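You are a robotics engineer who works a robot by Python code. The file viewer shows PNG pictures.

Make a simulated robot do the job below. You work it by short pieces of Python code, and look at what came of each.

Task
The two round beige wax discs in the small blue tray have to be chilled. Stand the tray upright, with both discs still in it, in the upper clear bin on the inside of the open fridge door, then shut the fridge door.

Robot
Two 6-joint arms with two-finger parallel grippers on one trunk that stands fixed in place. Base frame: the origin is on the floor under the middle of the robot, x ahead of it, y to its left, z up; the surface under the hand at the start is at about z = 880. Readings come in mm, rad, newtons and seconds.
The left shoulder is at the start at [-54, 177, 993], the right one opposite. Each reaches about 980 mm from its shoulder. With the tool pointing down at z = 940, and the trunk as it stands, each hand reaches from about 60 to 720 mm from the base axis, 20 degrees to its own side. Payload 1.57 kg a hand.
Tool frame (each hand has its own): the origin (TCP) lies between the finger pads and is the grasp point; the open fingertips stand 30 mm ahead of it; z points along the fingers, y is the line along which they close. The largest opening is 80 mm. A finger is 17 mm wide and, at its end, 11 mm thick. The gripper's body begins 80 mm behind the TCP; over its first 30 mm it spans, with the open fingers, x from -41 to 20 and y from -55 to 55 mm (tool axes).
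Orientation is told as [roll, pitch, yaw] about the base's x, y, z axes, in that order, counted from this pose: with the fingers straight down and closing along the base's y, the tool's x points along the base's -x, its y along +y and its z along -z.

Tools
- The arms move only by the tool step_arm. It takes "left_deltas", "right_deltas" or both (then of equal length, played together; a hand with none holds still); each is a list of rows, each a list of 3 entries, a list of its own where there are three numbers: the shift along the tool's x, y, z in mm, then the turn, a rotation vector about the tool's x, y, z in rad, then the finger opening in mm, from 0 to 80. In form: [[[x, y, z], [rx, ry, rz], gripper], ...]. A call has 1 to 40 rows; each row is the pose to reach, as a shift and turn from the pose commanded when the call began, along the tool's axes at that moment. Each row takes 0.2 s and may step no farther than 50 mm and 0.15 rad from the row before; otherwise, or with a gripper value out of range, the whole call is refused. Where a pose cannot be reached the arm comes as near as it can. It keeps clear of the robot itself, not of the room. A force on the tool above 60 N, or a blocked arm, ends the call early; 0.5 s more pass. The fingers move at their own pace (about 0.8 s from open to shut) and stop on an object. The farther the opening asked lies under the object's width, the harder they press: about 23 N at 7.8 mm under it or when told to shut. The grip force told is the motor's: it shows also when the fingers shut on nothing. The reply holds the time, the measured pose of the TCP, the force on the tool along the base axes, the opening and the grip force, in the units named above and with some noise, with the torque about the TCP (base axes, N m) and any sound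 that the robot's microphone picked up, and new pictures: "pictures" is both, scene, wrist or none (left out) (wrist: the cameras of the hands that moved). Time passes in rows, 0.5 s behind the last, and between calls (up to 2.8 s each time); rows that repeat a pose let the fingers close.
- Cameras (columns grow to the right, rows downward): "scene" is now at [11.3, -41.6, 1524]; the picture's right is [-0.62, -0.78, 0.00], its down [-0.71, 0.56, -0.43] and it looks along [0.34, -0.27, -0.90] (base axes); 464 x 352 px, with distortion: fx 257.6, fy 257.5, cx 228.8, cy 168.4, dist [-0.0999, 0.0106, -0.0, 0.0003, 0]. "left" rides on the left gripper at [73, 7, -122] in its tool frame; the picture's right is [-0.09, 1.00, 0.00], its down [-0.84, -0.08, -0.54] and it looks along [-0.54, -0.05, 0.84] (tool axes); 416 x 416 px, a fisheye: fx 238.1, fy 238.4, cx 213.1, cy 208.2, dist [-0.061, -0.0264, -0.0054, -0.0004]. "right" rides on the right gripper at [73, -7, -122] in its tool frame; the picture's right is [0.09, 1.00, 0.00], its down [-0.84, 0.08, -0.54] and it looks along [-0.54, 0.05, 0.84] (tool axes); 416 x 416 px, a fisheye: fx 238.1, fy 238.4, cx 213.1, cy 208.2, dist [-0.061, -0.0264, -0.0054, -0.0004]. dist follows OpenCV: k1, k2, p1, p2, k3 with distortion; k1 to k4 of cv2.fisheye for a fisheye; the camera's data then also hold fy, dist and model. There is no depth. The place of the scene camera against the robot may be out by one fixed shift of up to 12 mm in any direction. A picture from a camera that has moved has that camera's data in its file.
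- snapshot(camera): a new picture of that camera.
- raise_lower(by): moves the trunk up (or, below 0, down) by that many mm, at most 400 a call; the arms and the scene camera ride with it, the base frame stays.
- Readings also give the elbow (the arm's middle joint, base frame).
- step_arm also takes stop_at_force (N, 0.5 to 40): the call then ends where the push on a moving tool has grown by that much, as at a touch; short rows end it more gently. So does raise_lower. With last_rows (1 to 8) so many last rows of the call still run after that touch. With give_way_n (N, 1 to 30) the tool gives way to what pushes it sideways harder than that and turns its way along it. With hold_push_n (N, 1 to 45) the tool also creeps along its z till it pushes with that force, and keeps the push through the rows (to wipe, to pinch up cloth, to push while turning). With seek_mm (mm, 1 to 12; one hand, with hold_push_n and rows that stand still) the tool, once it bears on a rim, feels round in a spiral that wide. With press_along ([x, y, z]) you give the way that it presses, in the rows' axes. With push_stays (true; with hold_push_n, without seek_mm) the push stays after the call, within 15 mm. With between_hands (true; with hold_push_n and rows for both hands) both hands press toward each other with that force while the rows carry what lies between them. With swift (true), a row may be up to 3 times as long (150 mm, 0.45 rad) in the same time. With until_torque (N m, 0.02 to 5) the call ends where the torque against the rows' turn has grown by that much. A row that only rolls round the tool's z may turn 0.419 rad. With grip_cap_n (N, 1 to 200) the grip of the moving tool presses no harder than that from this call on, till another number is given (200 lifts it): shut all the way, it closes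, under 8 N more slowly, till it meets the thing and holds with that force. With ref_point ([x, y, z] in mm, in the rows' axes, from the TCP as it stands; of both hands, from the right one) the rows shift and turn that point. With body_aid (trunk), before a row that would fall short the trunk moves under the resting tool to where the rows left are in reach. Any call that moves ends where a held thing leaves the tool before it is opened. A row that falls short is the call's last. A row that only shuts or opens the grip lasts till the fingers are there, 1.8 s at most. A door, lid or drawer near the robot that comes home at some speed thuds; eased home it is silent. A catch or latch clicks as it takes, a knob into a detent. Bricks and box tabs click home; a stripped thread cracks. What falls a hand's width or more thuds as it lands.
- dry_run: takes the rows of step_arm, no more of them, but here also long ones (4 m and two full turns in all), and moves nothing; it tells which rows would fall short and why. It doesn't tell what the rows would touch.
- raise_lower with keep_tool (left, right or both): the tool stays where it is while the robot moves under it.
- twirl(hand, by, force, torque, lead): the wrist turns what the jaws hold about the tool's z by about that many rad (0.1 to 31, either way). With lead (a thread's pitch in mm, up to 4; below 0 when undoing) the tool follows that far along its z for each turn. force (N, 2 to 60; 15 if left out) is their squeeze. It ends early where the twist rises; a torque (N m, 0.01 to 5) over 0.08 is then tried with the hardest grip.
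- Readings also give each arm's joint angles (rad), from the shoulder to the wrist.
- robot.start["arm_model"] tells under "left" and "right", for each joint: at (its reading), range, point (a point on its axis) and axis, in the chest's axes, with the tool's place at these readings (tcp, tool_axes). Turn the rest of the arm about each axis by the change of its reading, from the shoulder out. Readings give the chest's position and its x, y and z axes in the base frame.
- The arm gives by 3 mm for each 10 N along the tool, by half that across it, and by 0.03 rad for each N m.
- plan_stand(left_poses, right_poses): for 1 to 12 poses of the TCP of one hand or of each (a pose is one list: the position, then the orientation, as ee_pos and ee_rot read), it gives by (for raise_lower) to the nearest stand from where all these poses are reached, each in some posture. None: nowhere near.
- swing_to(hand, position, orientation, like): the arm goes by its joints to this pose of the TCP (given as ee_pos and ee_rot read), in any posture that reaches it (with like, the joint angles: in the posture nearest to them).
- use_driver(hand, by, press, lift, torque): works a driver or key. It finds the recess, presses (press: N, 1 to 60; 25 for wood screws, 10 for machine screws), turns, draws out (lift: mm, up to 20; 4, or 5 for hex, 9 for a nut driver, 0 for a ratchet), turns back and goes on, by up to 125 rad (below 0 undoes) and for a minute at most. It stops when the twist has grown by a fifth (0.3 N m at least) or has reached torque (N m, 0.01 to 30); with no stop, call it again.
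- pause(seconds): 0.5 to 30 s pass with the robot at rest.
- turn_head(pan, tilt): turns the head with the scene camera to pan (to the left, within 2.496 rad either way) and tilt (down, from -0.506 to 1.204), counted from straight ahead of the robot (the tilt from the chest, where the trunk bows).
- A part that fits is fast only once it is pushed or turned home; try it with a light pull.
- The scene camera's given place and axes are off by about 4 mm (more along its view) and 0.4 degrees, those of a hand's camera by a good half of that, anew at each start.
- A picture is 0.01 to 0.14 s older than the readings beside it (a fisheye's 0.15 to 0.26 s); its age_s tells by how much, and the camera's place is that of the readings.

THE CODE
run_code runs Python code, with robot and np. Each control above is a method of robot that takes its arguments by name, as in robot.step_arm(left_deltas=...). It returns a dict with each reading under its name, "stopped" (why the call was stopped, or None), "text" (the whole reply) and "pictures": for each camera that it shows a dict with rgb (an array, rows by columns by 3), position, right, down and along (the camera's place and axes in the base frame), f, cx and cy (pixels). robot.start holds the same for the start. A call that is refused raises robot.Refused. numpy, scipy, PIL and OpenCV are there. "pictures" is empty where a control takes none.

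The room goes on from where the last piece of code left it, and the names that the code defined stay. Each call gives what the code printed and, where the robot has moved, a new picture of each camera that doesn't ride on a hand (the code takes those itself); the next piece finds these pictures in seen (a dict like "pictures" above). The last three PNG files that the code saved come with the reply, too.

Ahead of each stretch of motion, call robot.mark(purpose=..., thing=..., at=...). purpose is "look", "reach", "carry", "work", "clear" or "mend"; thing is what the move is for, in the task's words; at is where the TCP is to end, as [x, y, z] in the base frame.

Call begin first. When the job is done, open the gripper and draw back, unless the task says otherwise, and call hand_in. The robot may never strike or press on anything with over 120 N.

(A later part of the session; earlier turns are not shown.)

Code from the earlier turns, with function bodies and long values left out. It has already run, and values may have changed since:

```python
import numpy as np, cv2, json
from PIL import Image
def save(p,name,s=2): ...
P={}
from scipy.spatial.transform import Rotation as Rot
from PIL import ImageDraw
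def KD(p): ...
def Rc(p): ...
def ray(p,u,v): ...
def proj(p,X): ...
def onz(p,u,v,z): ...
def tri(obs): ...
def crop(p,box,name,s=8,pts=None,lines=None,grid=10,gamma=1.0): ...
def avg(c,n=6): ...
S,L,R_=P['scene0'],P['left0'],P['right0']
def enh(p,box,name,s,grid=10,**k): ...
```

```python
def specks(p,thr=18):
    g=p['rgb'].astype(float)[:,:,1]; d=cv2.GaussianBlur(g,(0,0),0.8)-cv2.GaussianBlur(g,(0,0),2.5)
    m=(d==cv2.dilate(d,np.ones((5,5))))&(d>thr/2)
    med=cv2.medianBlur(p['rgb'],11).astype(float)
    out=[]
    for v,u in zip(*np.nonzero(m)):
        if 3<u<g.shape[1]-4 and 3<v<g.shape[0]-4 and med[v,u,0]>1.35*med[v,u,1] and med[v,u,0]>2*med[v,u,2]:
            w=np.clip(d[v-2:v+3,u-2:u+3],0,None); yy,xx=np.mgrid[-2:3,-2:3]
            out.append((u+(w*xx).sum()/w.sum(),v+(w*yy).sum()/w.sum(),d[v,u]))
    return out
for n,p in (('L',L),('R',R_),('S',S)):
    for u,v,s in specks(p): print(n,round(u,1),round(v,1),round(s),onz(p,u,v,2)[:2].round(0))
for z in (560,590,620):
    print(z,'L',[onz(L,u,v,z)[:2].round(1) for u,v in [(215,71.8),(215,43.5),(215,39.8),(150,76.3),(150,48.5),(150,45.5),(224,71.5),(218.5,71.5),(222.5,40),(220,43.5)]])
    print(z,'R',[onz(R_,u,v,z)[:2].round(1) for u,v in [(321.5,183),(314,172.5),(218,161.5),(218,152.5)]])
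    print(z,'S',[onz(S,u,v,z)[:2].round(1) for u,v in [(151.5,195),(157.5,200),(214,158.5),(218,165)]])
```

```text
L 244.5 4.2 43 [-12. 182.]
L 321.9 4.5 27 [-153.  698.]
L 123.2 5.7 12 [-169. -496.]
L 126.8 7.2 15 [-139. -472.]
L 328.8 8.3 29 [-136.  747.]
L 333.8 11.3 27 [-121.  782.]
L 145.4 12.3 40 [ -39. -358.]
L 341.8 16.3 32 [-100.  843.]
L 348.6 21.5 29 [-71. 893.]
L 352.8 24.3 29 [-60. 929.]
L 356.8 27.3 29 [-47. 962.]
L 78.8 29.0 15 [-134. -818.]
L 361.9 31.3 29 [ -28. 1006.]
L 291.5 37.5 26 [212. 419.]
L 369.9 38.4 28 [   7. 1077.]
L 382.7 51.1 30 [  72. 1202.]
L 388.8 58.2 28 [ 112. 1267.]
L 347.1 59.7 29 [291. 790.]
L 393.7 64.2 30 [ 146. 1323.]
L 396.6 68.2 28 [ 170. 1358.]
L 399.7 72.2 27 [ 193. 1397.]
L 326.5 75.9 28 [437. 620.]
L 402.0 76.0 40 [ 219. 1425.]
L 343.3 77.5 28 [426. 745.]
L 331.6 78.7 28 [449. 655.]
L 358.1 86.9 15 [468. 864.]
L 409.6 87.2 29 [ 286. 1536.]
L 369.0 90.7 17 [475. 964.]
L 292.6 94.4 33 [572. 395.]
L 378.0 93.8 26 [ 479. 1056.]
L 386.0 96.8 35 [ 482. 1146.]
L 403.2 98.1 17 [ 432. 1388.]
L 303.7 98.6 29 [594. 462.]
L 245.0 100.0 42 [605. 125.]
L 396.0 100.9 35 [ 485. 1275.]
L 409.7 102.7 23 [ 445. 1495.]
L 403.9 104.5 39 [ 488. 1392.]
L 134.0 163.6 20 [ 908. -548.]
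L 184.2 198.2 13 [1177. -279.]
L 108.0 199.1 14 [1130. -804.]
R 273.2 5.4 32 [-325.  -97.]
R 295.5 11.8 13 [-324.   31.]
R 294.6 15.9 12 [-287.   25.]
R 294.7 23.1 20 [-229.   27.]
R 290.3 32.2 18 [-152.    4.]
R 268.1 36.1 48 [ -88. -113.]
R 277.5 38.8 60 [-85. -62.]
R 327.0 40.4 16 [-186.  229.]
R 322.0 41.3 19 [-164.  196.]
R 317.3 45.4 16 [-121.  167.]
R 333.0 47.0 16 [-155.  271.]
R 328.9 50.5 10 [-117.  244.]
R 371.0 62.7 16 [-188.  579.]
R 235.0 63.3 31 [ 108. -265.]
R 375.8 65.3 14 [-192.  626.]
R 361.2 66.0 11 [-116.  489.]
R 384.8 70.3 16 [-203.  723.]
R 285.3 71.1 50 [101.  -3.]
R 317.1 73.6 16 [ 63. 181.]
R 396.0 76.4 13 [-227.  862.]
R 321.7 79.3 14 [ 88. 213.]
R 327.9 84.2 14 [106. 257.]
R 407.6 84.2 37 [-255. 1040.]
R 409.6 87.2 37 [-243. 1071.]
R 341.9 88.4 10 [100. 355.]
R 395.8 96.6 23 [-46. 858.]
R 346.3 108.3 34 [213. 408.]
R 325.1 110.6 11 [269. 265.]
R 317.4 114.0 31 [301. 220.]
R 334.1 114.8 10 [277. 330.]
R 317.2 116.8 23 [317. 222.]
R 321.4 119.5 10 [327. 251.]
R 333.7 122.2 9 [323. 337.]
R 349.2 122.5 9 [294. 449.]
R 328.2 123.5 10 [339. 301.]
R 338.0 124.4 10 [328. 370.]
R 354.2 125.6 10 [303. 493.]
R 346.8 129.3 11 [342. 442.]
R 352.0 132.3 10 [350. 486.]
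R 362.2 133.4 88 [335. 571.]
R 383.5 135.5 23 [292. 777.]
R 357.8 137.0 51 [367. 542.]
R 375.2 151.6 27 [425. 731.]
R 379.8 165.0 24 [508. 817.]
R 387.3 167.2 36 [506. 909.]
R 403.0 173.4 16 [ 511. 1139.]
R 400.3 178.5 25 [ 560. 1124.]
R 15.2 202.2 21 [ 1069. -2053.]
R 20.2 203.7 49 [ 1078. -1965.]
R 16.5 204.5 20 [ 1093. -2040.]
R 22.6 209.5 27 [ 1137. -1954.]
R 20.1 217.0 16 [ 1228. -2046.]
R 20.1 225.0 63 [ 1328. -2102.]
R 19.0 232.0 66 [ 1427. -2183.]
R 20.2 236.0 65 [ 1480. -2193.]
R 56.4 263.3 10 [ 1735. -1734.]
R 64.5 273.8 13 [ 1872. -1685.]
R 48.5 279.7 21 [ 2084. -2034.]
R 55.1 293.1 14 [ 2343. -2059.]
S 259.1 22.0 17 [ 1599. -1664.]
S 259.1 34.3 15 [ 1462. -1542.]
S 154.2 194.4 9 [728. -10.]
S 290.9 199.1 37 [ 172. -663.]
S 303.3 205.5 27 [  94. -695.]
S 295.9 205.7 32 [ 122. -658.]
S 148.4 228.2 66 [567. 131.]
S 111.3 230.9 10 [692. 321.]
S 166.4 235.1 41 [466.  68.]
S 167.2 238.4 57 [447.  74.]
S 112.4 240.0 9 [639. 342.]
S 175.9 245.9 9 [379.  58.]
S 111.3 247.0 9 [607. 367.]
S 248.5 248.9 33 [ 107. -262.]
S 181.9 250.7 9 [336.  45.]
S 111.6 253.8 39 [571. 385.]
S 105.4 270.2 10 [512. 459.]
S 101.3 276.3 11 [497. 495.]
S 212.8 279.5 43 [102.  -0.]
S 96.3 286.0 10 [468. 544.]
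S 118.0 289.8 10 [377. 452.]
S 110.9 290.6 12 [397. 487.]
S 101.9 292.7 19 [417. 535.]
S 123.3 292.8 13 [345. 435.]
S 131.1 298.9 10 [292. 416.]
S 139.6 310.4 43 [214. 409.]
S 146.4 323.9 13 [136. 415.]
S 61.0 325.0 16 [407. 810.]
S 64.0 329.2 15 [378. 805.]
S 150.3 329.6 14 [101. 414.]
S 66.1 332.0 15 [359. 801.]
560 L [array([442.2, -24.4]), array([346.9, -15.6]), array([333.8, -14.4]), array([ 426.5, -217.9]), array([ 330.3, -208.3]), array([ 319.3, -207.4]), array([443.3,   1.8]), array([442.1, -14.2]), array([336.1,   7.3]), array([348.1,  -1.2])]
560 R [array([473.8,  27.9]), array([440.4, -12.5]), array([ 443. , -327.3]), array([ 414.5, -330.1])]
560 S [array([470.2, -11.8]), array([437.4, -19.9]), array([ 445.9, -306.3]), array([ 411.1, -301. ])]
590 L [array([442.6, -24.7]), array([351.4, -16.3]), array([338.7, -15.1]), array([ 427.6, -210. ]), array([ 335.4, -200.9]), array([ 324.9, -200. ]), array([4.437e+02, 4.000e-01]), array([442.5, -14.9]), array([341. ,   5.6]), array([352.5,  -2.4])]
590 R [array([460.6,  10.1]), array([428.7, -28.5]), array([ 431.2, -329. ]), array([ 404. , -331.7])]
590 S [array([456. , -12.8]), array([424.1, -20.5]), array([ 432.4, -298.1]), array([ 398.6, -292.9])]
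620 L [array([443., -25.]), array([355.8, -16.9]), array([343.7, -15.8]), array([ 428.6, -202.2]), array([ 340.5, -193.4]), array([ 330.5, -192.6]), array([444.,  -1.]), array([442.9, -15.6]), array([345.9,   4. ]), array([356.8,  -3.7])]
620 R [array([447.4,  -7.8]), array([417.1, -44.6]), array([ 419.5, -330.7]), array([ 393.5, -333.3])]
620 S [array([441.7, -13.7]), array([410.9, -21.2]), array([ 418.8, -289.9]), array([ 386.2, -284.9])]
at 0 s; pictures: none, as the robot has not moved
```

```python
R0=np.diag([-1.,1,-1])
def Rt(rpy): return Rot.from_euler('xyz',rpy).as_matrix()@R0
def rpy(R): return Rot.from_matrix(R@R0.T).as_euler('xyz')
pl=np.array(robot.start['left_ee_pos']); Rl=Rt(robot.start['left_ee_rot'])
pts=[pl+Rl@np.array(q) for q in [(73,7,-122),(0,-40,30),(0,0,0),(20,-55,-80),(-41,-55,-80),(20,-55,-110),(-41,-55,-110),(0,0,-155),(0,0,-220)]]
crop(S,(10,0,130,90),'a.png',10,pts=pts,gamma=0.6)
pl=np.array(robot.start['right_ee_pos']); Rl=Rt(robot.start['right_ee_rot'])
pts=[pl+Rl@np.array(q) for q in [(73,-7,-122),(0,40,30),(0,-40,30),(0,0,0),(20,55,-80),(-41,55,-80),(20,55,-110),(-41,55,-110),(0,0,-155),(0,0,-220)]]
crop(S,(230,0,390,125),'b.png',8,pts=pts,gamma=0.7)
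crop(L,(0,170,130,350),'c.png',6,gamma=0.6)
print('oven bottom',[onz(S,u,v,885).round(0) for u,v in [(178,78),(257,38)]],[onz(L,u,v,885).round(0) for u,v in [(91,188),(10,202)]])
print('mug',[onz(R_,u,v,876).round(0) for u,v in [(52,222),(60,235),(60,262)]])
print('spoon',[onz(R_,u,v,878).round(0) for u,v in [(215,99),(130,70)]])
```

```text
oven bottom [array([ 620., -306.,  885.]), array([ 609., -650.,  885.])] [array([ 629., -301.,  885.]), array([ 625., -645.,  885.])]
mug [array([ 476., -705.,  876.]), array([ 512., -692.,  876.]), array([ 612., -733.,  876.])]
spoon [array([ 221., -359.,  878.]), array([ 177., -488.,  878.])]
at 0 s; pictures: a.png, b.png, c.png
```

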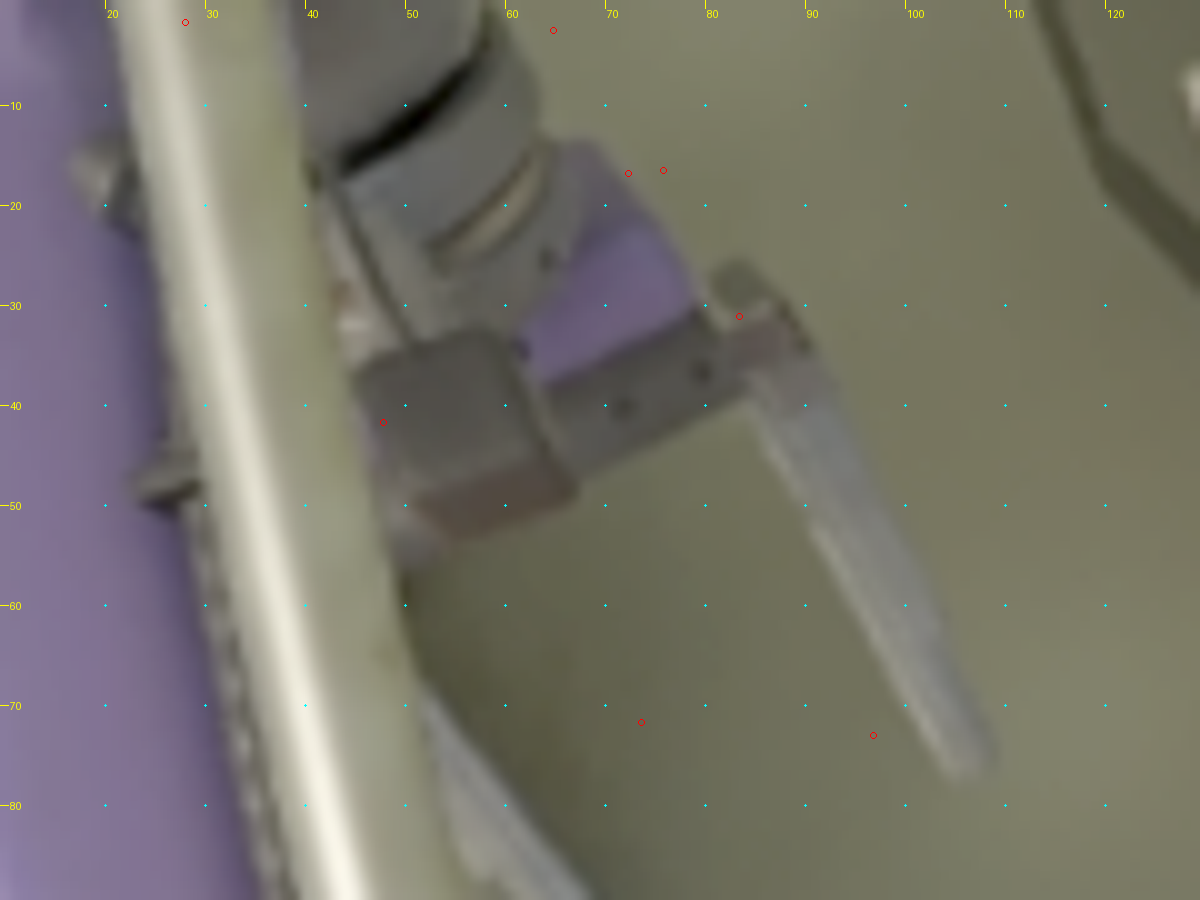

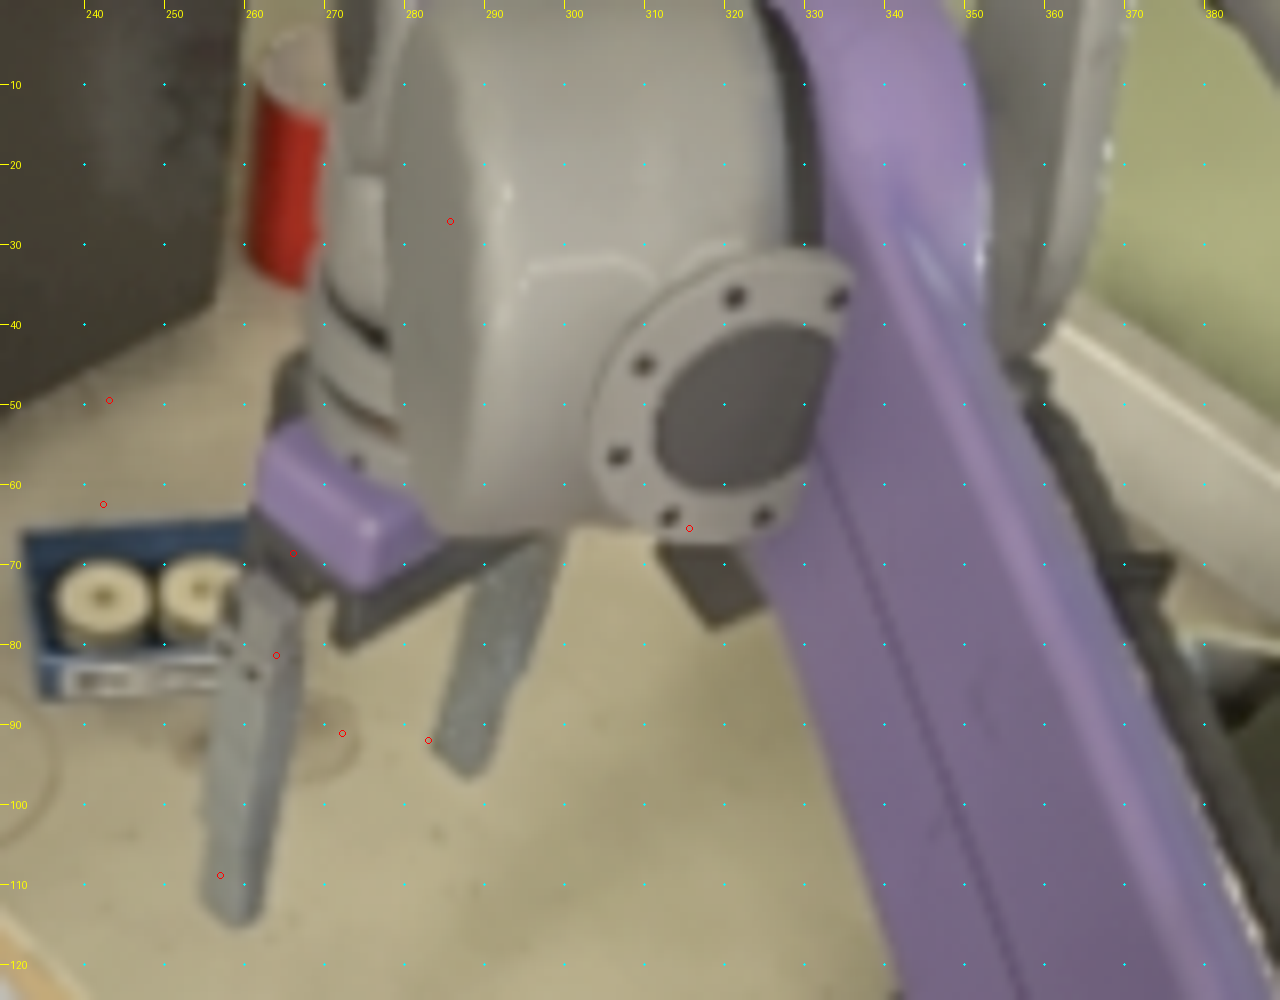

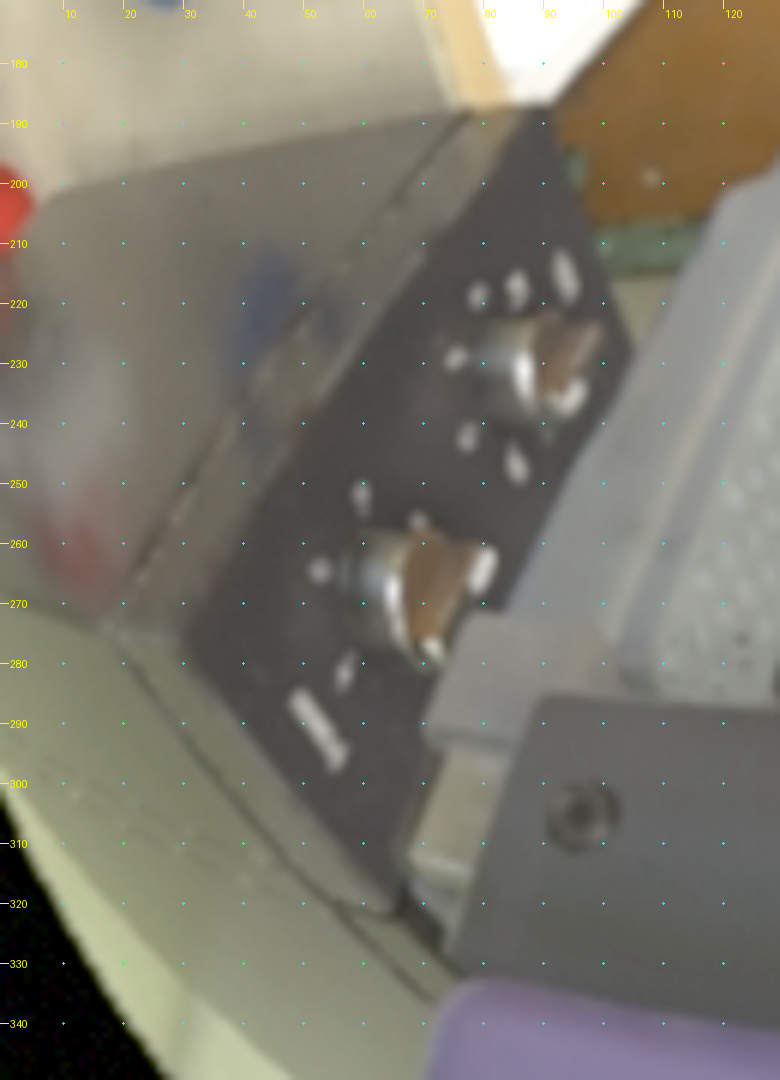

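```python
print('knees',tri([(S,231,264),(R_,292,60)]),tri([(S,193,296),(R_,337,75)]))
cmd={'right':[np.array(robot.start['right_ee_pos'],float),Rt([0,0,0]),80.],'left':[np.array(robot.start['left_ee_pos'],float),Rt([0,0,0]),80.]}
def rows_of(h,poses):
    p0,Q0,_=cmd[h]
    return [[(Q0.T@(np.array(p)-p0)).tolist(),Rot.from_matrix(Q0.T@Q).as_rotvec().tolist(),float(g)] for p,Q,g in poses]
def Y(deg,tilt=0,head=0):
    # yaw, then fingers tilted by 'tilt' deg toward heading 'head'
    h=np.radians(head); ax=np.array([np.sin(h),-np.cos(h),0])
    return Rot.from_rotvec(ax*np.radians(tilt)).as_matrix()@Rt([0,0,np.radians(deg)])
print(Y(0,45,-90)[:,2])
plan=[((443,-532,968),Y(-32),20),((443,-532,912),Y(-32),20),((443,-520,980),Y(-32),0),((440,-350,985),Y(50),0),((450,-200,930),Y(130),0),((420,-100,800),Y(175),0),((405,-100,700),Y(175),0),((405,-100,592),Y(175),0),((405,-100,800),Y(175),0),((245,-150,810),Y(165),0),((245,-160,740),Y(165),0),((370,-175,740),Y(160,10,-90),0),((470,-250,735),Y(155,30,-90),0),((530,-380,725),Y(155,45,-90),0)]
r=robot.dry_run(right_deltas=rows_of('right',plan)); print(r['text'])
```

```text
knees (array([  79. , -106.5,  416.1]), [[-0.0, -0.0], [-0.0, -0.1]]) (array([ 77.1,  89.9, 399.1]), [[-0.1, -0.1], [-0.0, -0.2]])
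[ 4.32978028e-17 -7.07106781e-01 -7.07106781e-01]
every row is in reach
at 0 s; pictures: scene
```

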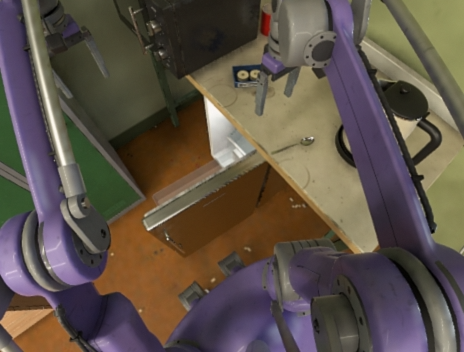

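```python
from scipy.interpolate import PchipInterpolator
from scipy.spatial.transform import RotationSpline
def path(h,wps,step=35.,rstep=0.11,ease=True,gfrac=None):
    W=[tuple(cmd[h])]+list(wps)
    ps=np.array([w[0] for w in W],float); Rs=Rot.from_matrix([w[1] for w in W]); gs=np.array([w[2] for w in W],float)
    d=[max(np.linalg.norm(ps[i+1]-ps[i])/step,(Rs[i].inv()*Rs[i+1]).magnitude()/rstep,0.05) for i in range(len(W)-1)]
    t=np.r_[0,np.cumsum(d)]; T=t[-1]
    n=int(np.ceil(T))+(2 if ease else 0)
    w=np.ones(n)
    if ease:
        w[0]=w[-1]=1/3
        if n>3: w[1]=w[-2]=2/3
    s=np.clip(np.cumsum(w)/w.sum()*T,0,T)
    Pp=PchipInterpolator(t,ps)(s)
    from scipy.spatial.transform import Slerp
    Q=Slerp(t,Rs)(s).as_matrix(); G=np.interp(s,t,gs)
    return list(zip(Pp,Q,G))
last=None
def show(r,h='right'):
    print('t',r['clock'],'stopped',r['stopped'],{k[len(h)+1:]:r[k] for k in r if k.startswith(h+'_')}, 'chest',r.get('chest position'))
    for l in r['text'].split('\n'):
        if 'sound' in l or 'heard' in l or 'microphone' in l: print(l)
def play(h,poses,**k):
    global last
    r=robot.step_arm(**{h+'_deltas':rows_of(h,poses)},**k)
    if r['stopped']: cmd[h]=[np.array(r[h+'_ee_pos'],float),Rt(r[h+'_ee_rot']),poses[-1][2]]
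    else: cmd[h]=[np.array(poses[-1][0],float),poses[-1][1],poses[-1][2]]
    last=r; show(r,h); return r
hov=[443,-532,965]
robot.mark(purpose='reach',thing='small blue tray',at=hov)
ps=path('right',[((385,-480,1040),Y(-24),35),(hov,Y(-32),20)])
r=play('right',ps)
print(r['text'])
P['r1']=avg('right'); P['l1']=avg('left')
save(P['r1'],'a.png',2.5)
crop(P['r1'],(160,80,370,260),'b.png',6,gamma=0.6)
```

```text
t 2.8 stopped None {'ee_pos': [442.4, -532.4, 964.2], 'ee_rot': [0.003, 0.001, -0.554], 'wrist_force': [-0.3, 0.1, -0.6], 'wrist_torque': [-0.01, -0.02, 0.05], 'gripper_width': 21.0, 'finger_force': 0.1, 'joint angles': [0.654, 0.524, 0.0, 1.691, 0.091, 1.459, -0.105], 'elbow': [123.4, -282.1, 1270.4]} chest [-83.6, 0.5, 998.5]
clock: 2.8
left_ee_pos: [524.0, -36.8, 1153.1]
left_ee_rot: [0.001, -0.001, -0.002]
left_wrist_force: [0.8, -0.4, 0.8]
left_wrist_torque: [-0.01, -0.01, -0.01]
left_gripper_width: 80.0
left_finger_force: 0.0
left_joint angles: [-0.391, 0.625, 0.0, 0.967, -0.054, 1.44, 0.394]
left_elbow: [166.9, 101.4, 1242.1]
right_ee_pos: [442.4, -532.4, 964.2]
right_ee_rot: [0.003, 0.001, -0.554]
right_wrist_force: [-0.3, 0.1, -0.6]
right_wrist_torque: [-0.01, -0.02, 0.05]
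right_gripper_width: 21.0
right_finger_force: 0.1
right_joint angles: [0.654, 0.524, 0.0, 1.691, 0.091, 1.459, -0.105]
right_elbow: [123.4, -282.1, 1270.4]
right joints allow a turn about the tool's z of: [2.967, -2.793]
trunk travel left (down, up): [-276.0, 52.0]
chest position: [-83.6, 0.5, 998.5]
chest axes: [[0.99, 0.0, -0.1412], [0.0, 1.0, -0.0001], [0.1412, 0.0001, 0.99]]
head pan, tilt: [-0.67, 1.127]
at 3 s; pictures: scene, a.png, b.png
```

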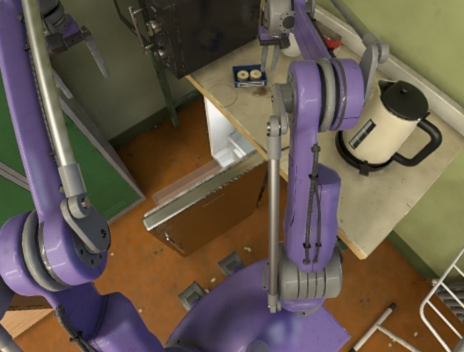

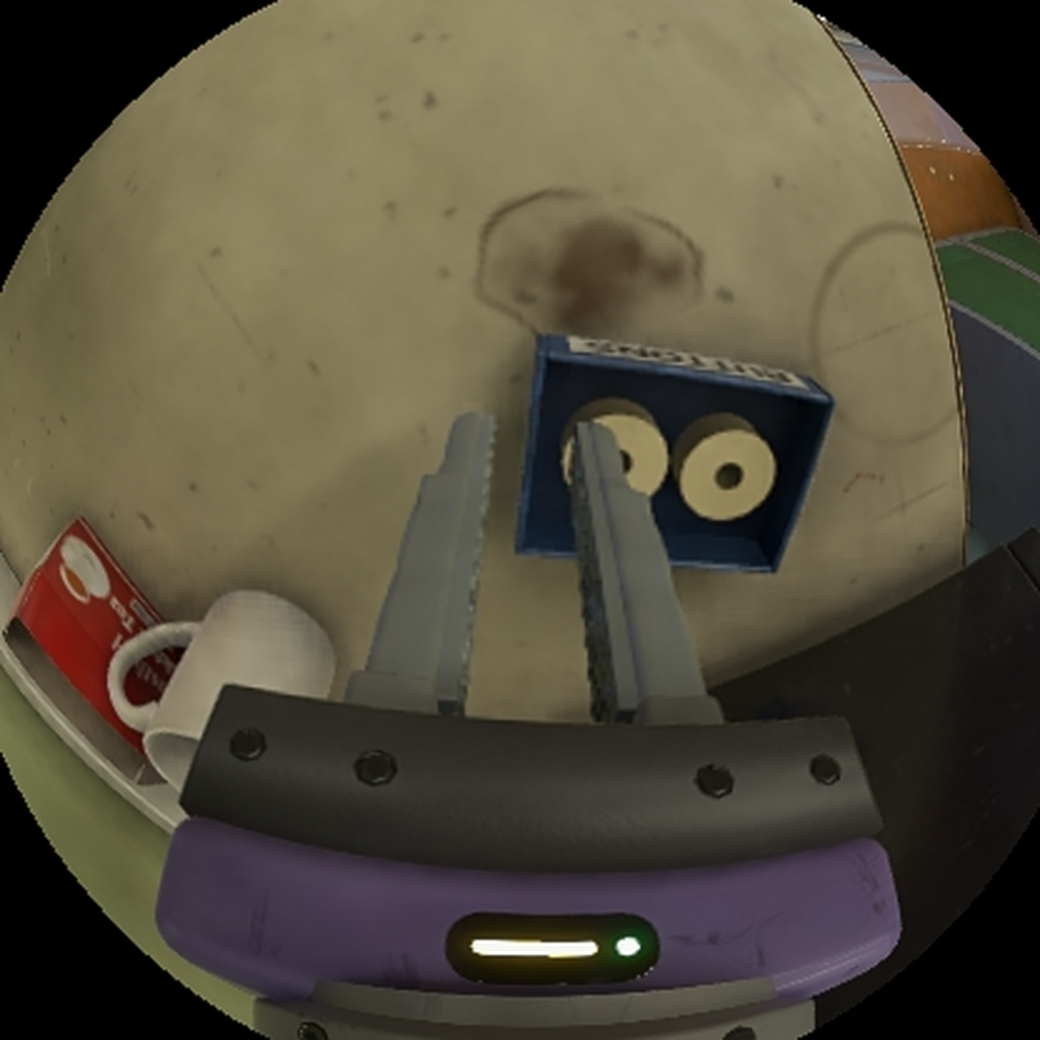

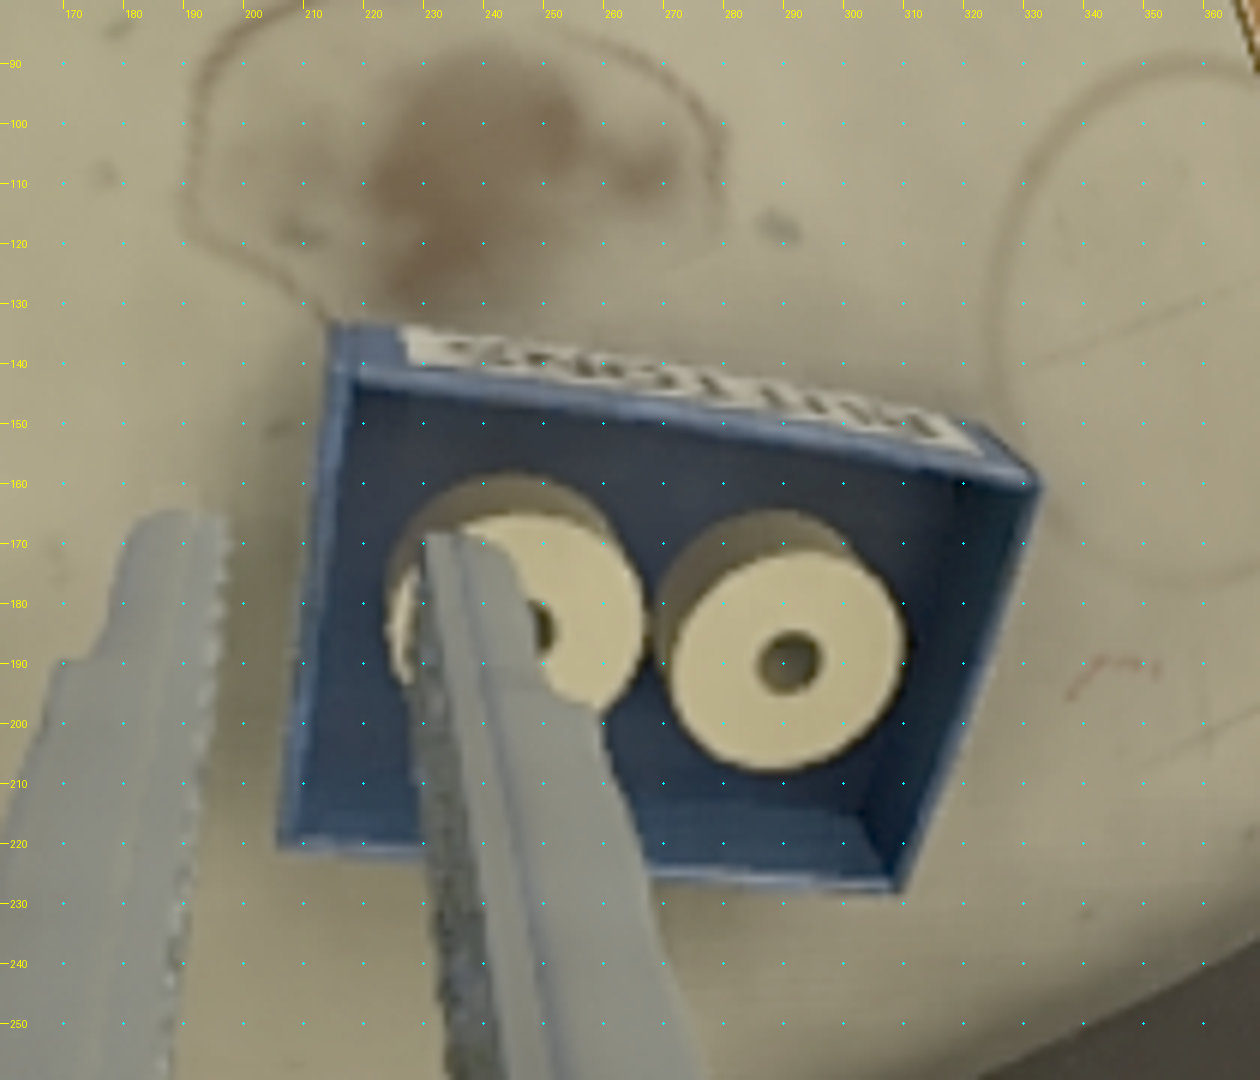

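```python
R1=P['r1']
print('counter speck',tri([(R1,289.3,117),(R_,149.9,220.2)]))
print('disc1',tri([(R1,291,190),(R_,138,249.9)]),tri([(R1,291,190),(R_,138,249.9),(L,22.3,152.3)]))
print('cA+',tri([(R1,310,228.8),(R_,143.3,269.8)]),tri([(R1,310,228.8),(R_,143.3,269.8),(L,27.3,171.5)]))
print('cA-',tri([(R1,333.7,160),(R_,161,248)]),tri([(R1,333.7,160),(R_,161,248),(L,30,141)]))
print('cA- bot',tri([(R1,323.5,150),(R_,163,240),(L,35.3,137.5)]))
print('cB-',tri([(R1,214,139.7),(L,9,131)]))
print('cB+',tri([(R1,205.7,221),(L,6.3,158.5)]))
tp=np.array(last['right_ee_pos']); tR=Rt(last['right_ee_rot'])
for z in (898,900,902):
    C=np.array([onz(R1,u,v,z) for u,v in [(214,139.7),(205.7,221),(310,228.8),(333.7,160)]])
    print(z,C.round(1).tolist(),[round(np.linalg.norm(C[i]-C[i-1]),1) for i in range(4)],[round(np.degrees(np.arctan2(*(C[i]-C[i-1])[[1,0]])),1) for i in range(4)])
    print(' tool',((C-tp)@tR).round(1).tolist())
    print(' inner',((np.array([onz(R1,u,v,z) for u,v in [(218,143.3),(209.5,218.7)]])-tp)@tR).round(1).tolist())
print('finger tips',[((onz(R1,u,v,tp[2]-30)-tp)@tR).round(1) for u,v in [(197.5,165.5),(183,164.5),(230.3,168),(243,170)]])
for z in (894,):
    print('disc2',[((onz(R1,u,v,z)-tp)@tR).round(1) for u,v in [(224,184),(267,184),(248,165),(246,185)]])
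    print('disc1',[((onz(R1,u,v,z)-tp)@tR).round(1) for u,v in [(271,191),(310.5,186),(294,171),(288,208),(291,190)]])
print('floor corner',[((onz(R1,302,215,z)-tp)@tR).round(1) for z in (878,880,882)])
crop(R1,(170,120,280,230),'a.png',10,gamma=0.6,pts=[tp+tR@np.array(q) for q in [(8.5,10.5,30),(8.5,-10.5,30),(-8.5,10.5,30),(0,10.5,30),(8.5,21.5,30),(8.5,-21.5,30),(8.5,10.5,0),(8.5,-10.5,0)]])
P['s1']=avg('scene')
crop(P['s1'],(220,20,310,100),'b.png',12,gamma=0.7)
crop(P['l1'],(0,100,70,190),'c.png',12,gamma=0.8)
```

```text
counter speck (array([ 437.3, -455.7,  883. ]), [[-0.5, -0.2], [0.1, 0.2]])
disc1 (array([ 496.9, -480.5,  901.1]), [[0.0, 0.0], [-0.0, -0.0]]) (array([ 501.2, -480.7,  895.4]), [[-0.6, 0.8], [0.8, -0.4], [-0.3, 0.2]])
cA+ (array([ 546.6, -474.2,  906.6]), [[0.2, 0.3], [-0.0, -0.2]]) (array([ 551.3, -474.2,  901.5]), [[-0.5, 0.5], [0.7, -0.4], [-0.3, 0.3]])
cA- (array([ 482.1, -433.1,  905.3]), [[-0.5, -0.5], [0.1, 0.3]]) (array([ 484.1, -432.3,  901.7]), [[-1.0, -0.4], [0.9, -0.2], [-0.4, 0.5]])
cA- bot (array([ 483.4, -432.3,  879.2]), [[-0.6, 0.5], [0.8, -0.3], [-0.4, 0.3]])
cB- (array([ 426.4, -524. ,  898. ]), [[0.2, 0.8], [0.0, -0.3]])
cB+ (array([ 494. , -566.8,  898.1]), [[-0.0, -0.2], [-0.0, 0.1]])
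898 [[425.7, -523.8, 898.0], [494.3, -566.9, 898.0], [554.3, -473.1, 898.0], [487.1, -430.0, 898.0]] [np.float64(112.1), np.float64(81.0), np.float64(111.4), np.float64(79.8)] [np.float64(-123.2), np.float64(-32.2), np.float64(57.4), np.float64(147.3)]
 tool [[18.6, -1.6, 66.2], [-62.3, -2.2, 66.1], [-64.0, 109.1, 66.5], [15.8, 110.4, 66.5]]
 inner [[15.8, 1.9, 66.2], [-59.3, 1.2, 66.1]]
900 [[425.2, -523.5, 900.0], [493.0, -566.2, 900.0], [552.4, -473.4, 900.0], [485.9, -430.7, 900.0]] [np.float64(110.9), np.float64(80.1), np.float64(110.2), np.float64(79.0)] [np.float64(-123.2), np.float64(-32.2), np.float64(57.4), np.float64(147.3)]
 tool [[19.2, -1.7, 64.2], [-60.9, -2.3, 64.1], [-62.5, 107.9, 64.5], [16.4, 109.2, 64.5]]
 inner [[16.4, 1.8, 64.2], [-57.9, 1.1, 64.1]]
902 [[424.7, -523.3, 902.0], [491.7, -565.5, 902.0], [550.5, -473.7, 902.0], [484.7, -431.5, 902.0]] [np.float64(109.7), np.float64(79.2), np.float64(109.0), np.float64(78.1)] [np.float64(-123.2), np.float64(-32.2), np.float64(57.4), np.float64(147.3)]
 tool [[19.8, -1.7, 62.2], [-59.4, -2.3, 62.1], [-61.1, 106.6, 62.5], [17.1, 107.9, 62.5]]
 inner [[17.1, 1.7, 62.2], [-56.4, 1.0, 62.1]]
finger tips [array([  9.8, -12.2,  30. ]), array([  9.8, -22.2,  29.9]), array([ 9.9, 10.3, 30. ]), array([ 9.3, 19.3, 30.1])]
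disc2 [array([-23. ,  11.2,  70.2]), array([-19. ,  50.6,  70.3]), array([-2.5, 30. , 70.3]), array([-22.1,  31.3,  70.3])]
disc1 [array([-25.8,  55.9,  70.3]), array([-16. ,  95.2,  70.5]), array([-2.9, 73.8, 70.4]), array([-42.8,  77.8,  70.4]), array([-22.6,  75.7,  70.4])]
floor corner [array([-60.2, 104.5,  86.5]), array([-58.9, 103.5,  84.5]), array([-57.6, 102.4,  82.4])]
at 3 s; pictures: a.png, b.png, c.png
```

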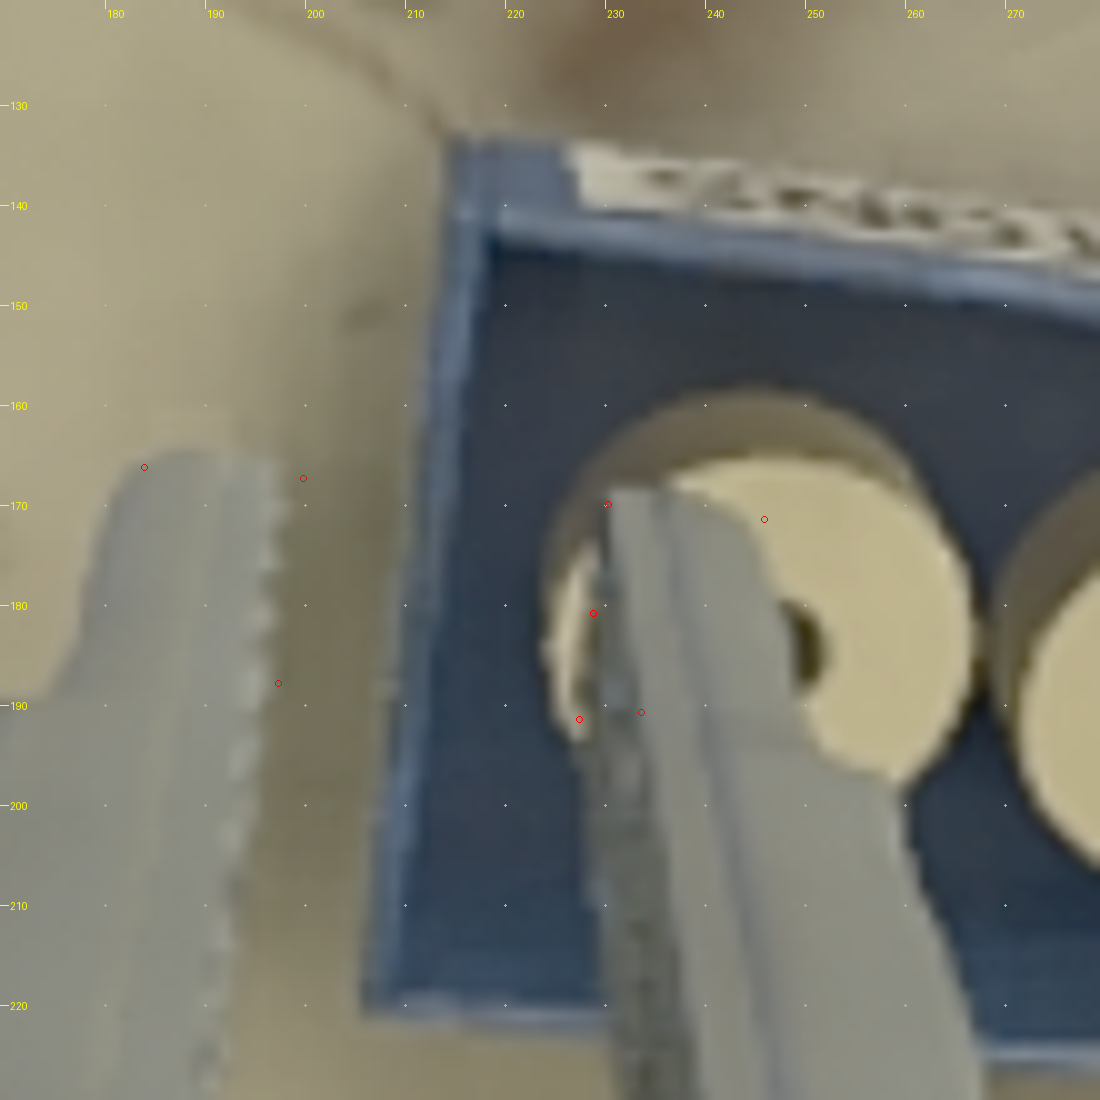

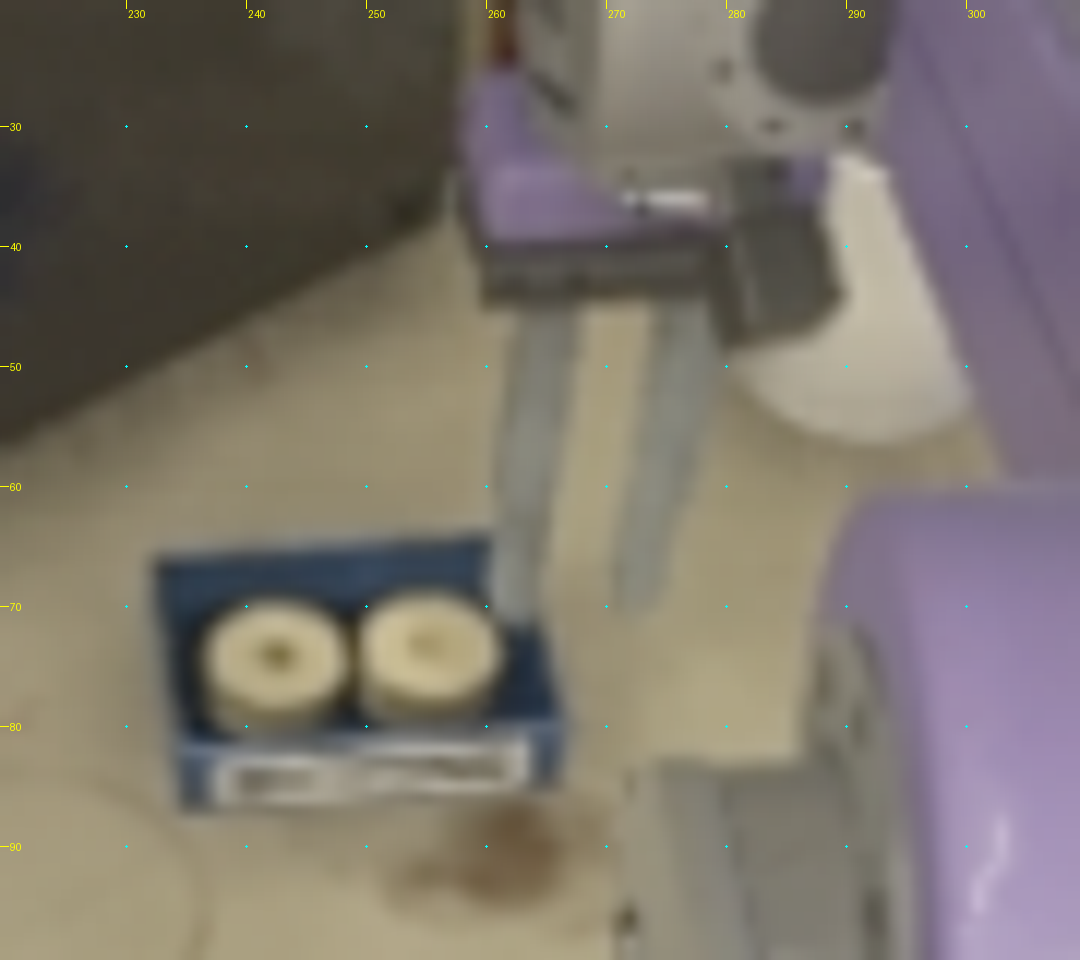

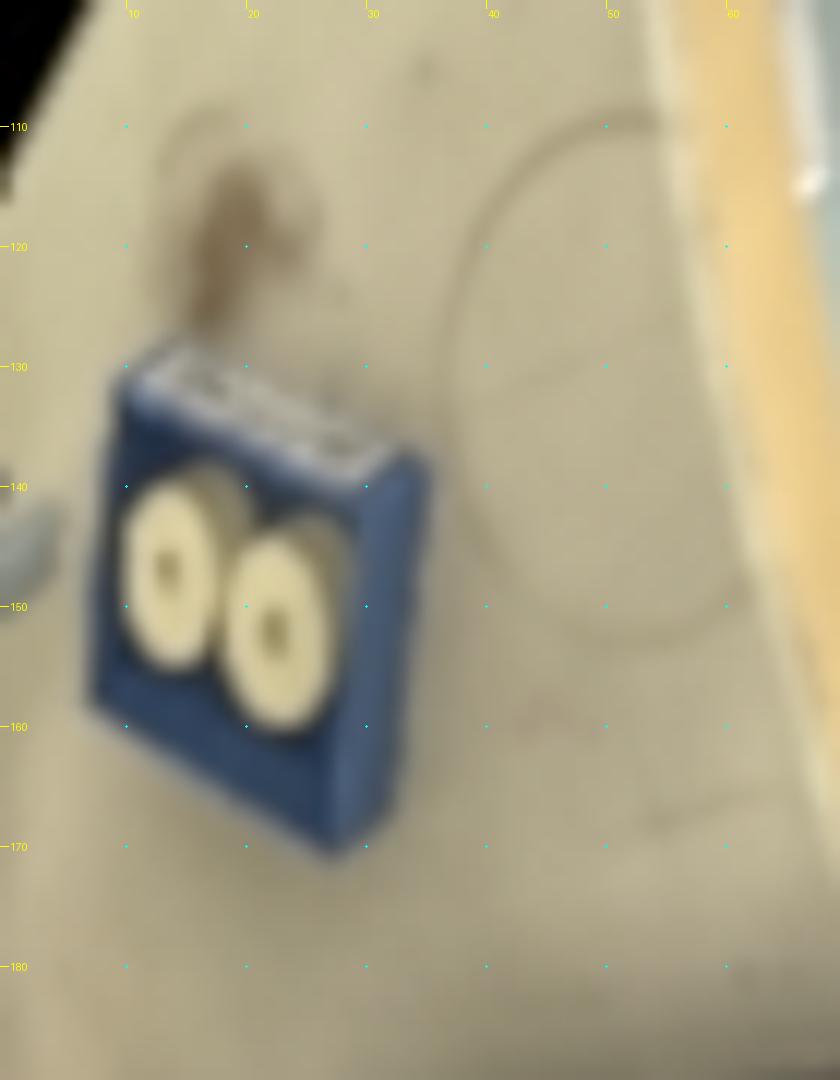

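```python
g=tp+tR@np.array([3,0.6,0]); g[2]=916.5
off=cmd['right'][0]-tp; print(off)
g[:2]+=0.5*off[:2]
robot.mark(purpose='reach',thing='small blue tray',at=g.tolist())
ps=path('right',[((g[0],g[1],942),Y(-32.6),13),(g,Y(-32.6),13)],step=5,ease=False)
r=play('right',ps,stop_at_force=5)
P['r2']=avg('right',4)
crop(P['r2'],(150,100,400,320),'a.png',5,gamma=0.6)
crop(avg('left',4),(0,100,70,190),'b.png',10,gamma=0.8)
```

```text
[0.6 0.4 0.8]
t 5.1 stopped None {'ee_pos': [440.1, -530.3, 916.1], 'ee_rot': [0.002, 0.0, -0.566], 'wrist_force': [0.4, 0.9, -0.1], 'wrist_torque': [-0.02, -0.01, -0.02], 'gripper_width': 14.3, 'finger_force': 0.1, 'joint angles': [0.648, 0.557, 0.0, 1.824, 0.089, 1.459, -0.087], 'elbow': [131.1, -285.8, 1262.8]} chest [-83.4, 0.5, 998.5]
at 5 s; pictures: scene, a.png, b.png
```

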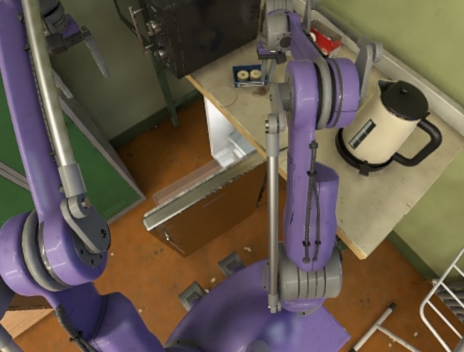

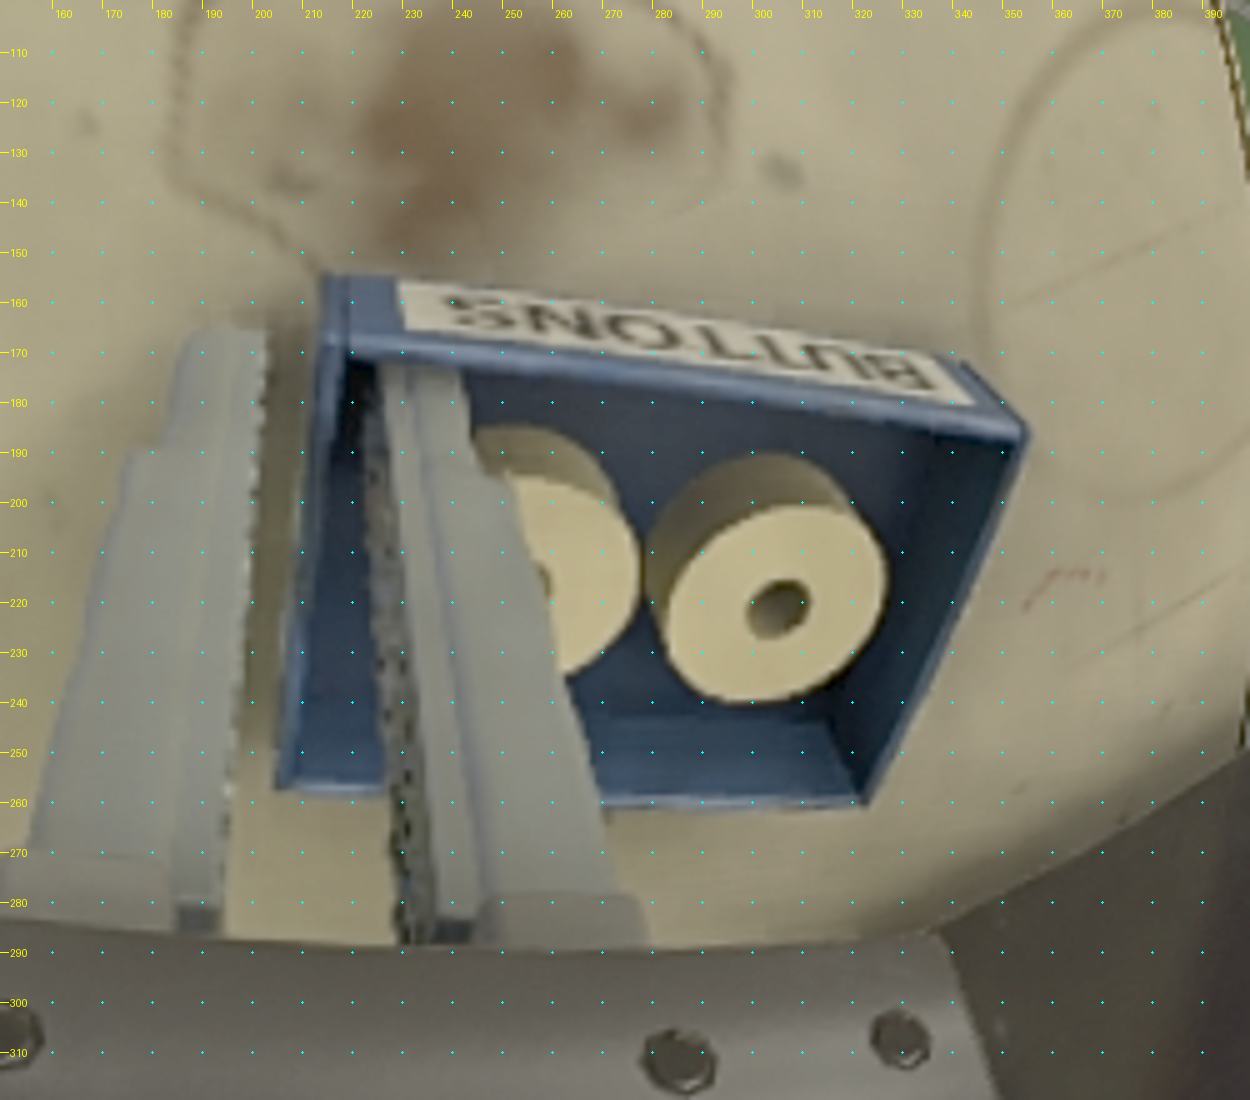

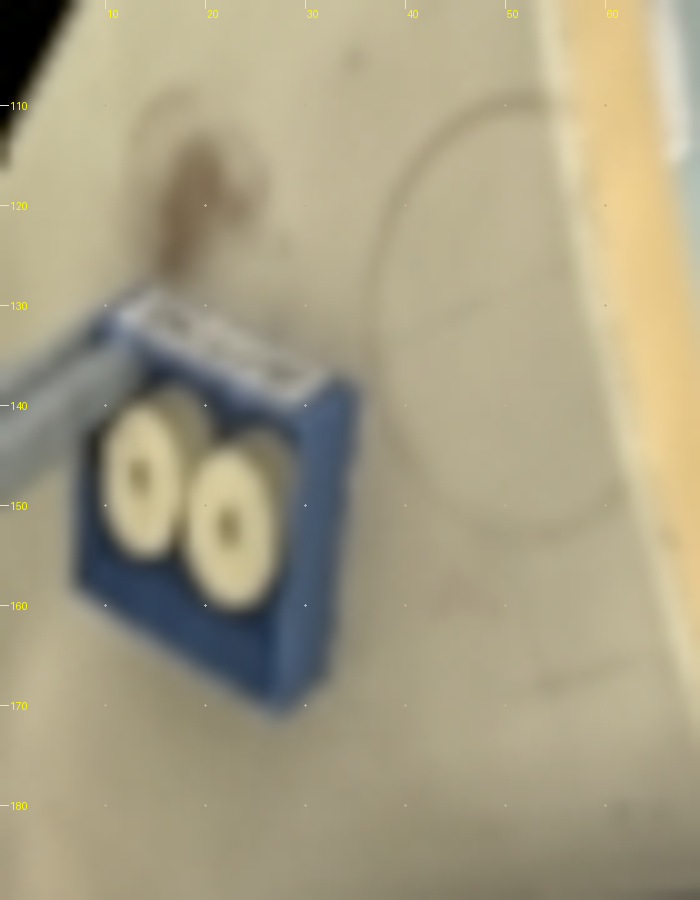

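```python
R2=P['r2']
for n,a,b in [('speck',(289.3,117),(306,134)),('cA-',(333.7,160),(355.7,185.7)),('cA+',(310,228.8),(323.3,261)),('cB+',(205.7,221),(204.7,257.8)),('disc1',(291,190),(305.2,221.3)),('floor',(302,215),(314,243.5)),('cA-bot',(323.5,150),(343,171.5))]:
    print(n,tri([(R1,*a),(R2,*b)]))
robot.mark(purpose='reach',thing='small blue tray',at=g.tolist())
r=play('right',[(g,Y(-32.6),0)])
P['r3']=avg('right',4)
crop(P['r3'],(150,100,400,320),'a.png',5,gamma=0.6)
```

```text
speck (array([ 439.3, -455.2,  878.8]), [[-0.7, 0.6], [0.8, -0.8]])
cA- (array([ 490.2, -428.9,  893.2]), [[-0.6, 0.5], [0.7, -0.6]])
cA+ (array([ 555.5, -473.7,  896.8]), [[-0.6, 0.3], [0.7, -0.3]])
cB+ (array([ 493.3, -566.7,  899.2]), [[-0.3, -0.0], [0.3, 0.0]])
disc1 (array([ 502. , -480.3,  893.2]), [[-0.6, 0.3], [0.7, -0.3]])
floor (array([ 553.2, -475.1,  872.5]), [[-0.7, 0.3], [0.8, -0.3]])
cA-bot (array([ 487.4, -429.6,  871.5]), [[-0.5, 0.5], [0.6, -0.5]])
t 5.7 stopped None {'ee_pos': [440.1, -530.3, 916.1], 'ee_rot': [0.004, 0.002, -0.572], 'wrist_force': [0.3, -0.1, -0.9], 'mean force': [-0.02, -0.21, 0.15], 'wrist_torque': [0.02, 0.06, -0.03], 'gripper_width': 2.2, 'finger_force': 22.6, 'joint angles': [0.648, 0.557, 0.0, 1.824, 0.089, 1.459, -0.079], 'elbow': [131.1, -285.8, 1262.8]} chest [-83.5, 0.5, 998.5]
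at 6 s; pictures: scene, a.png
```

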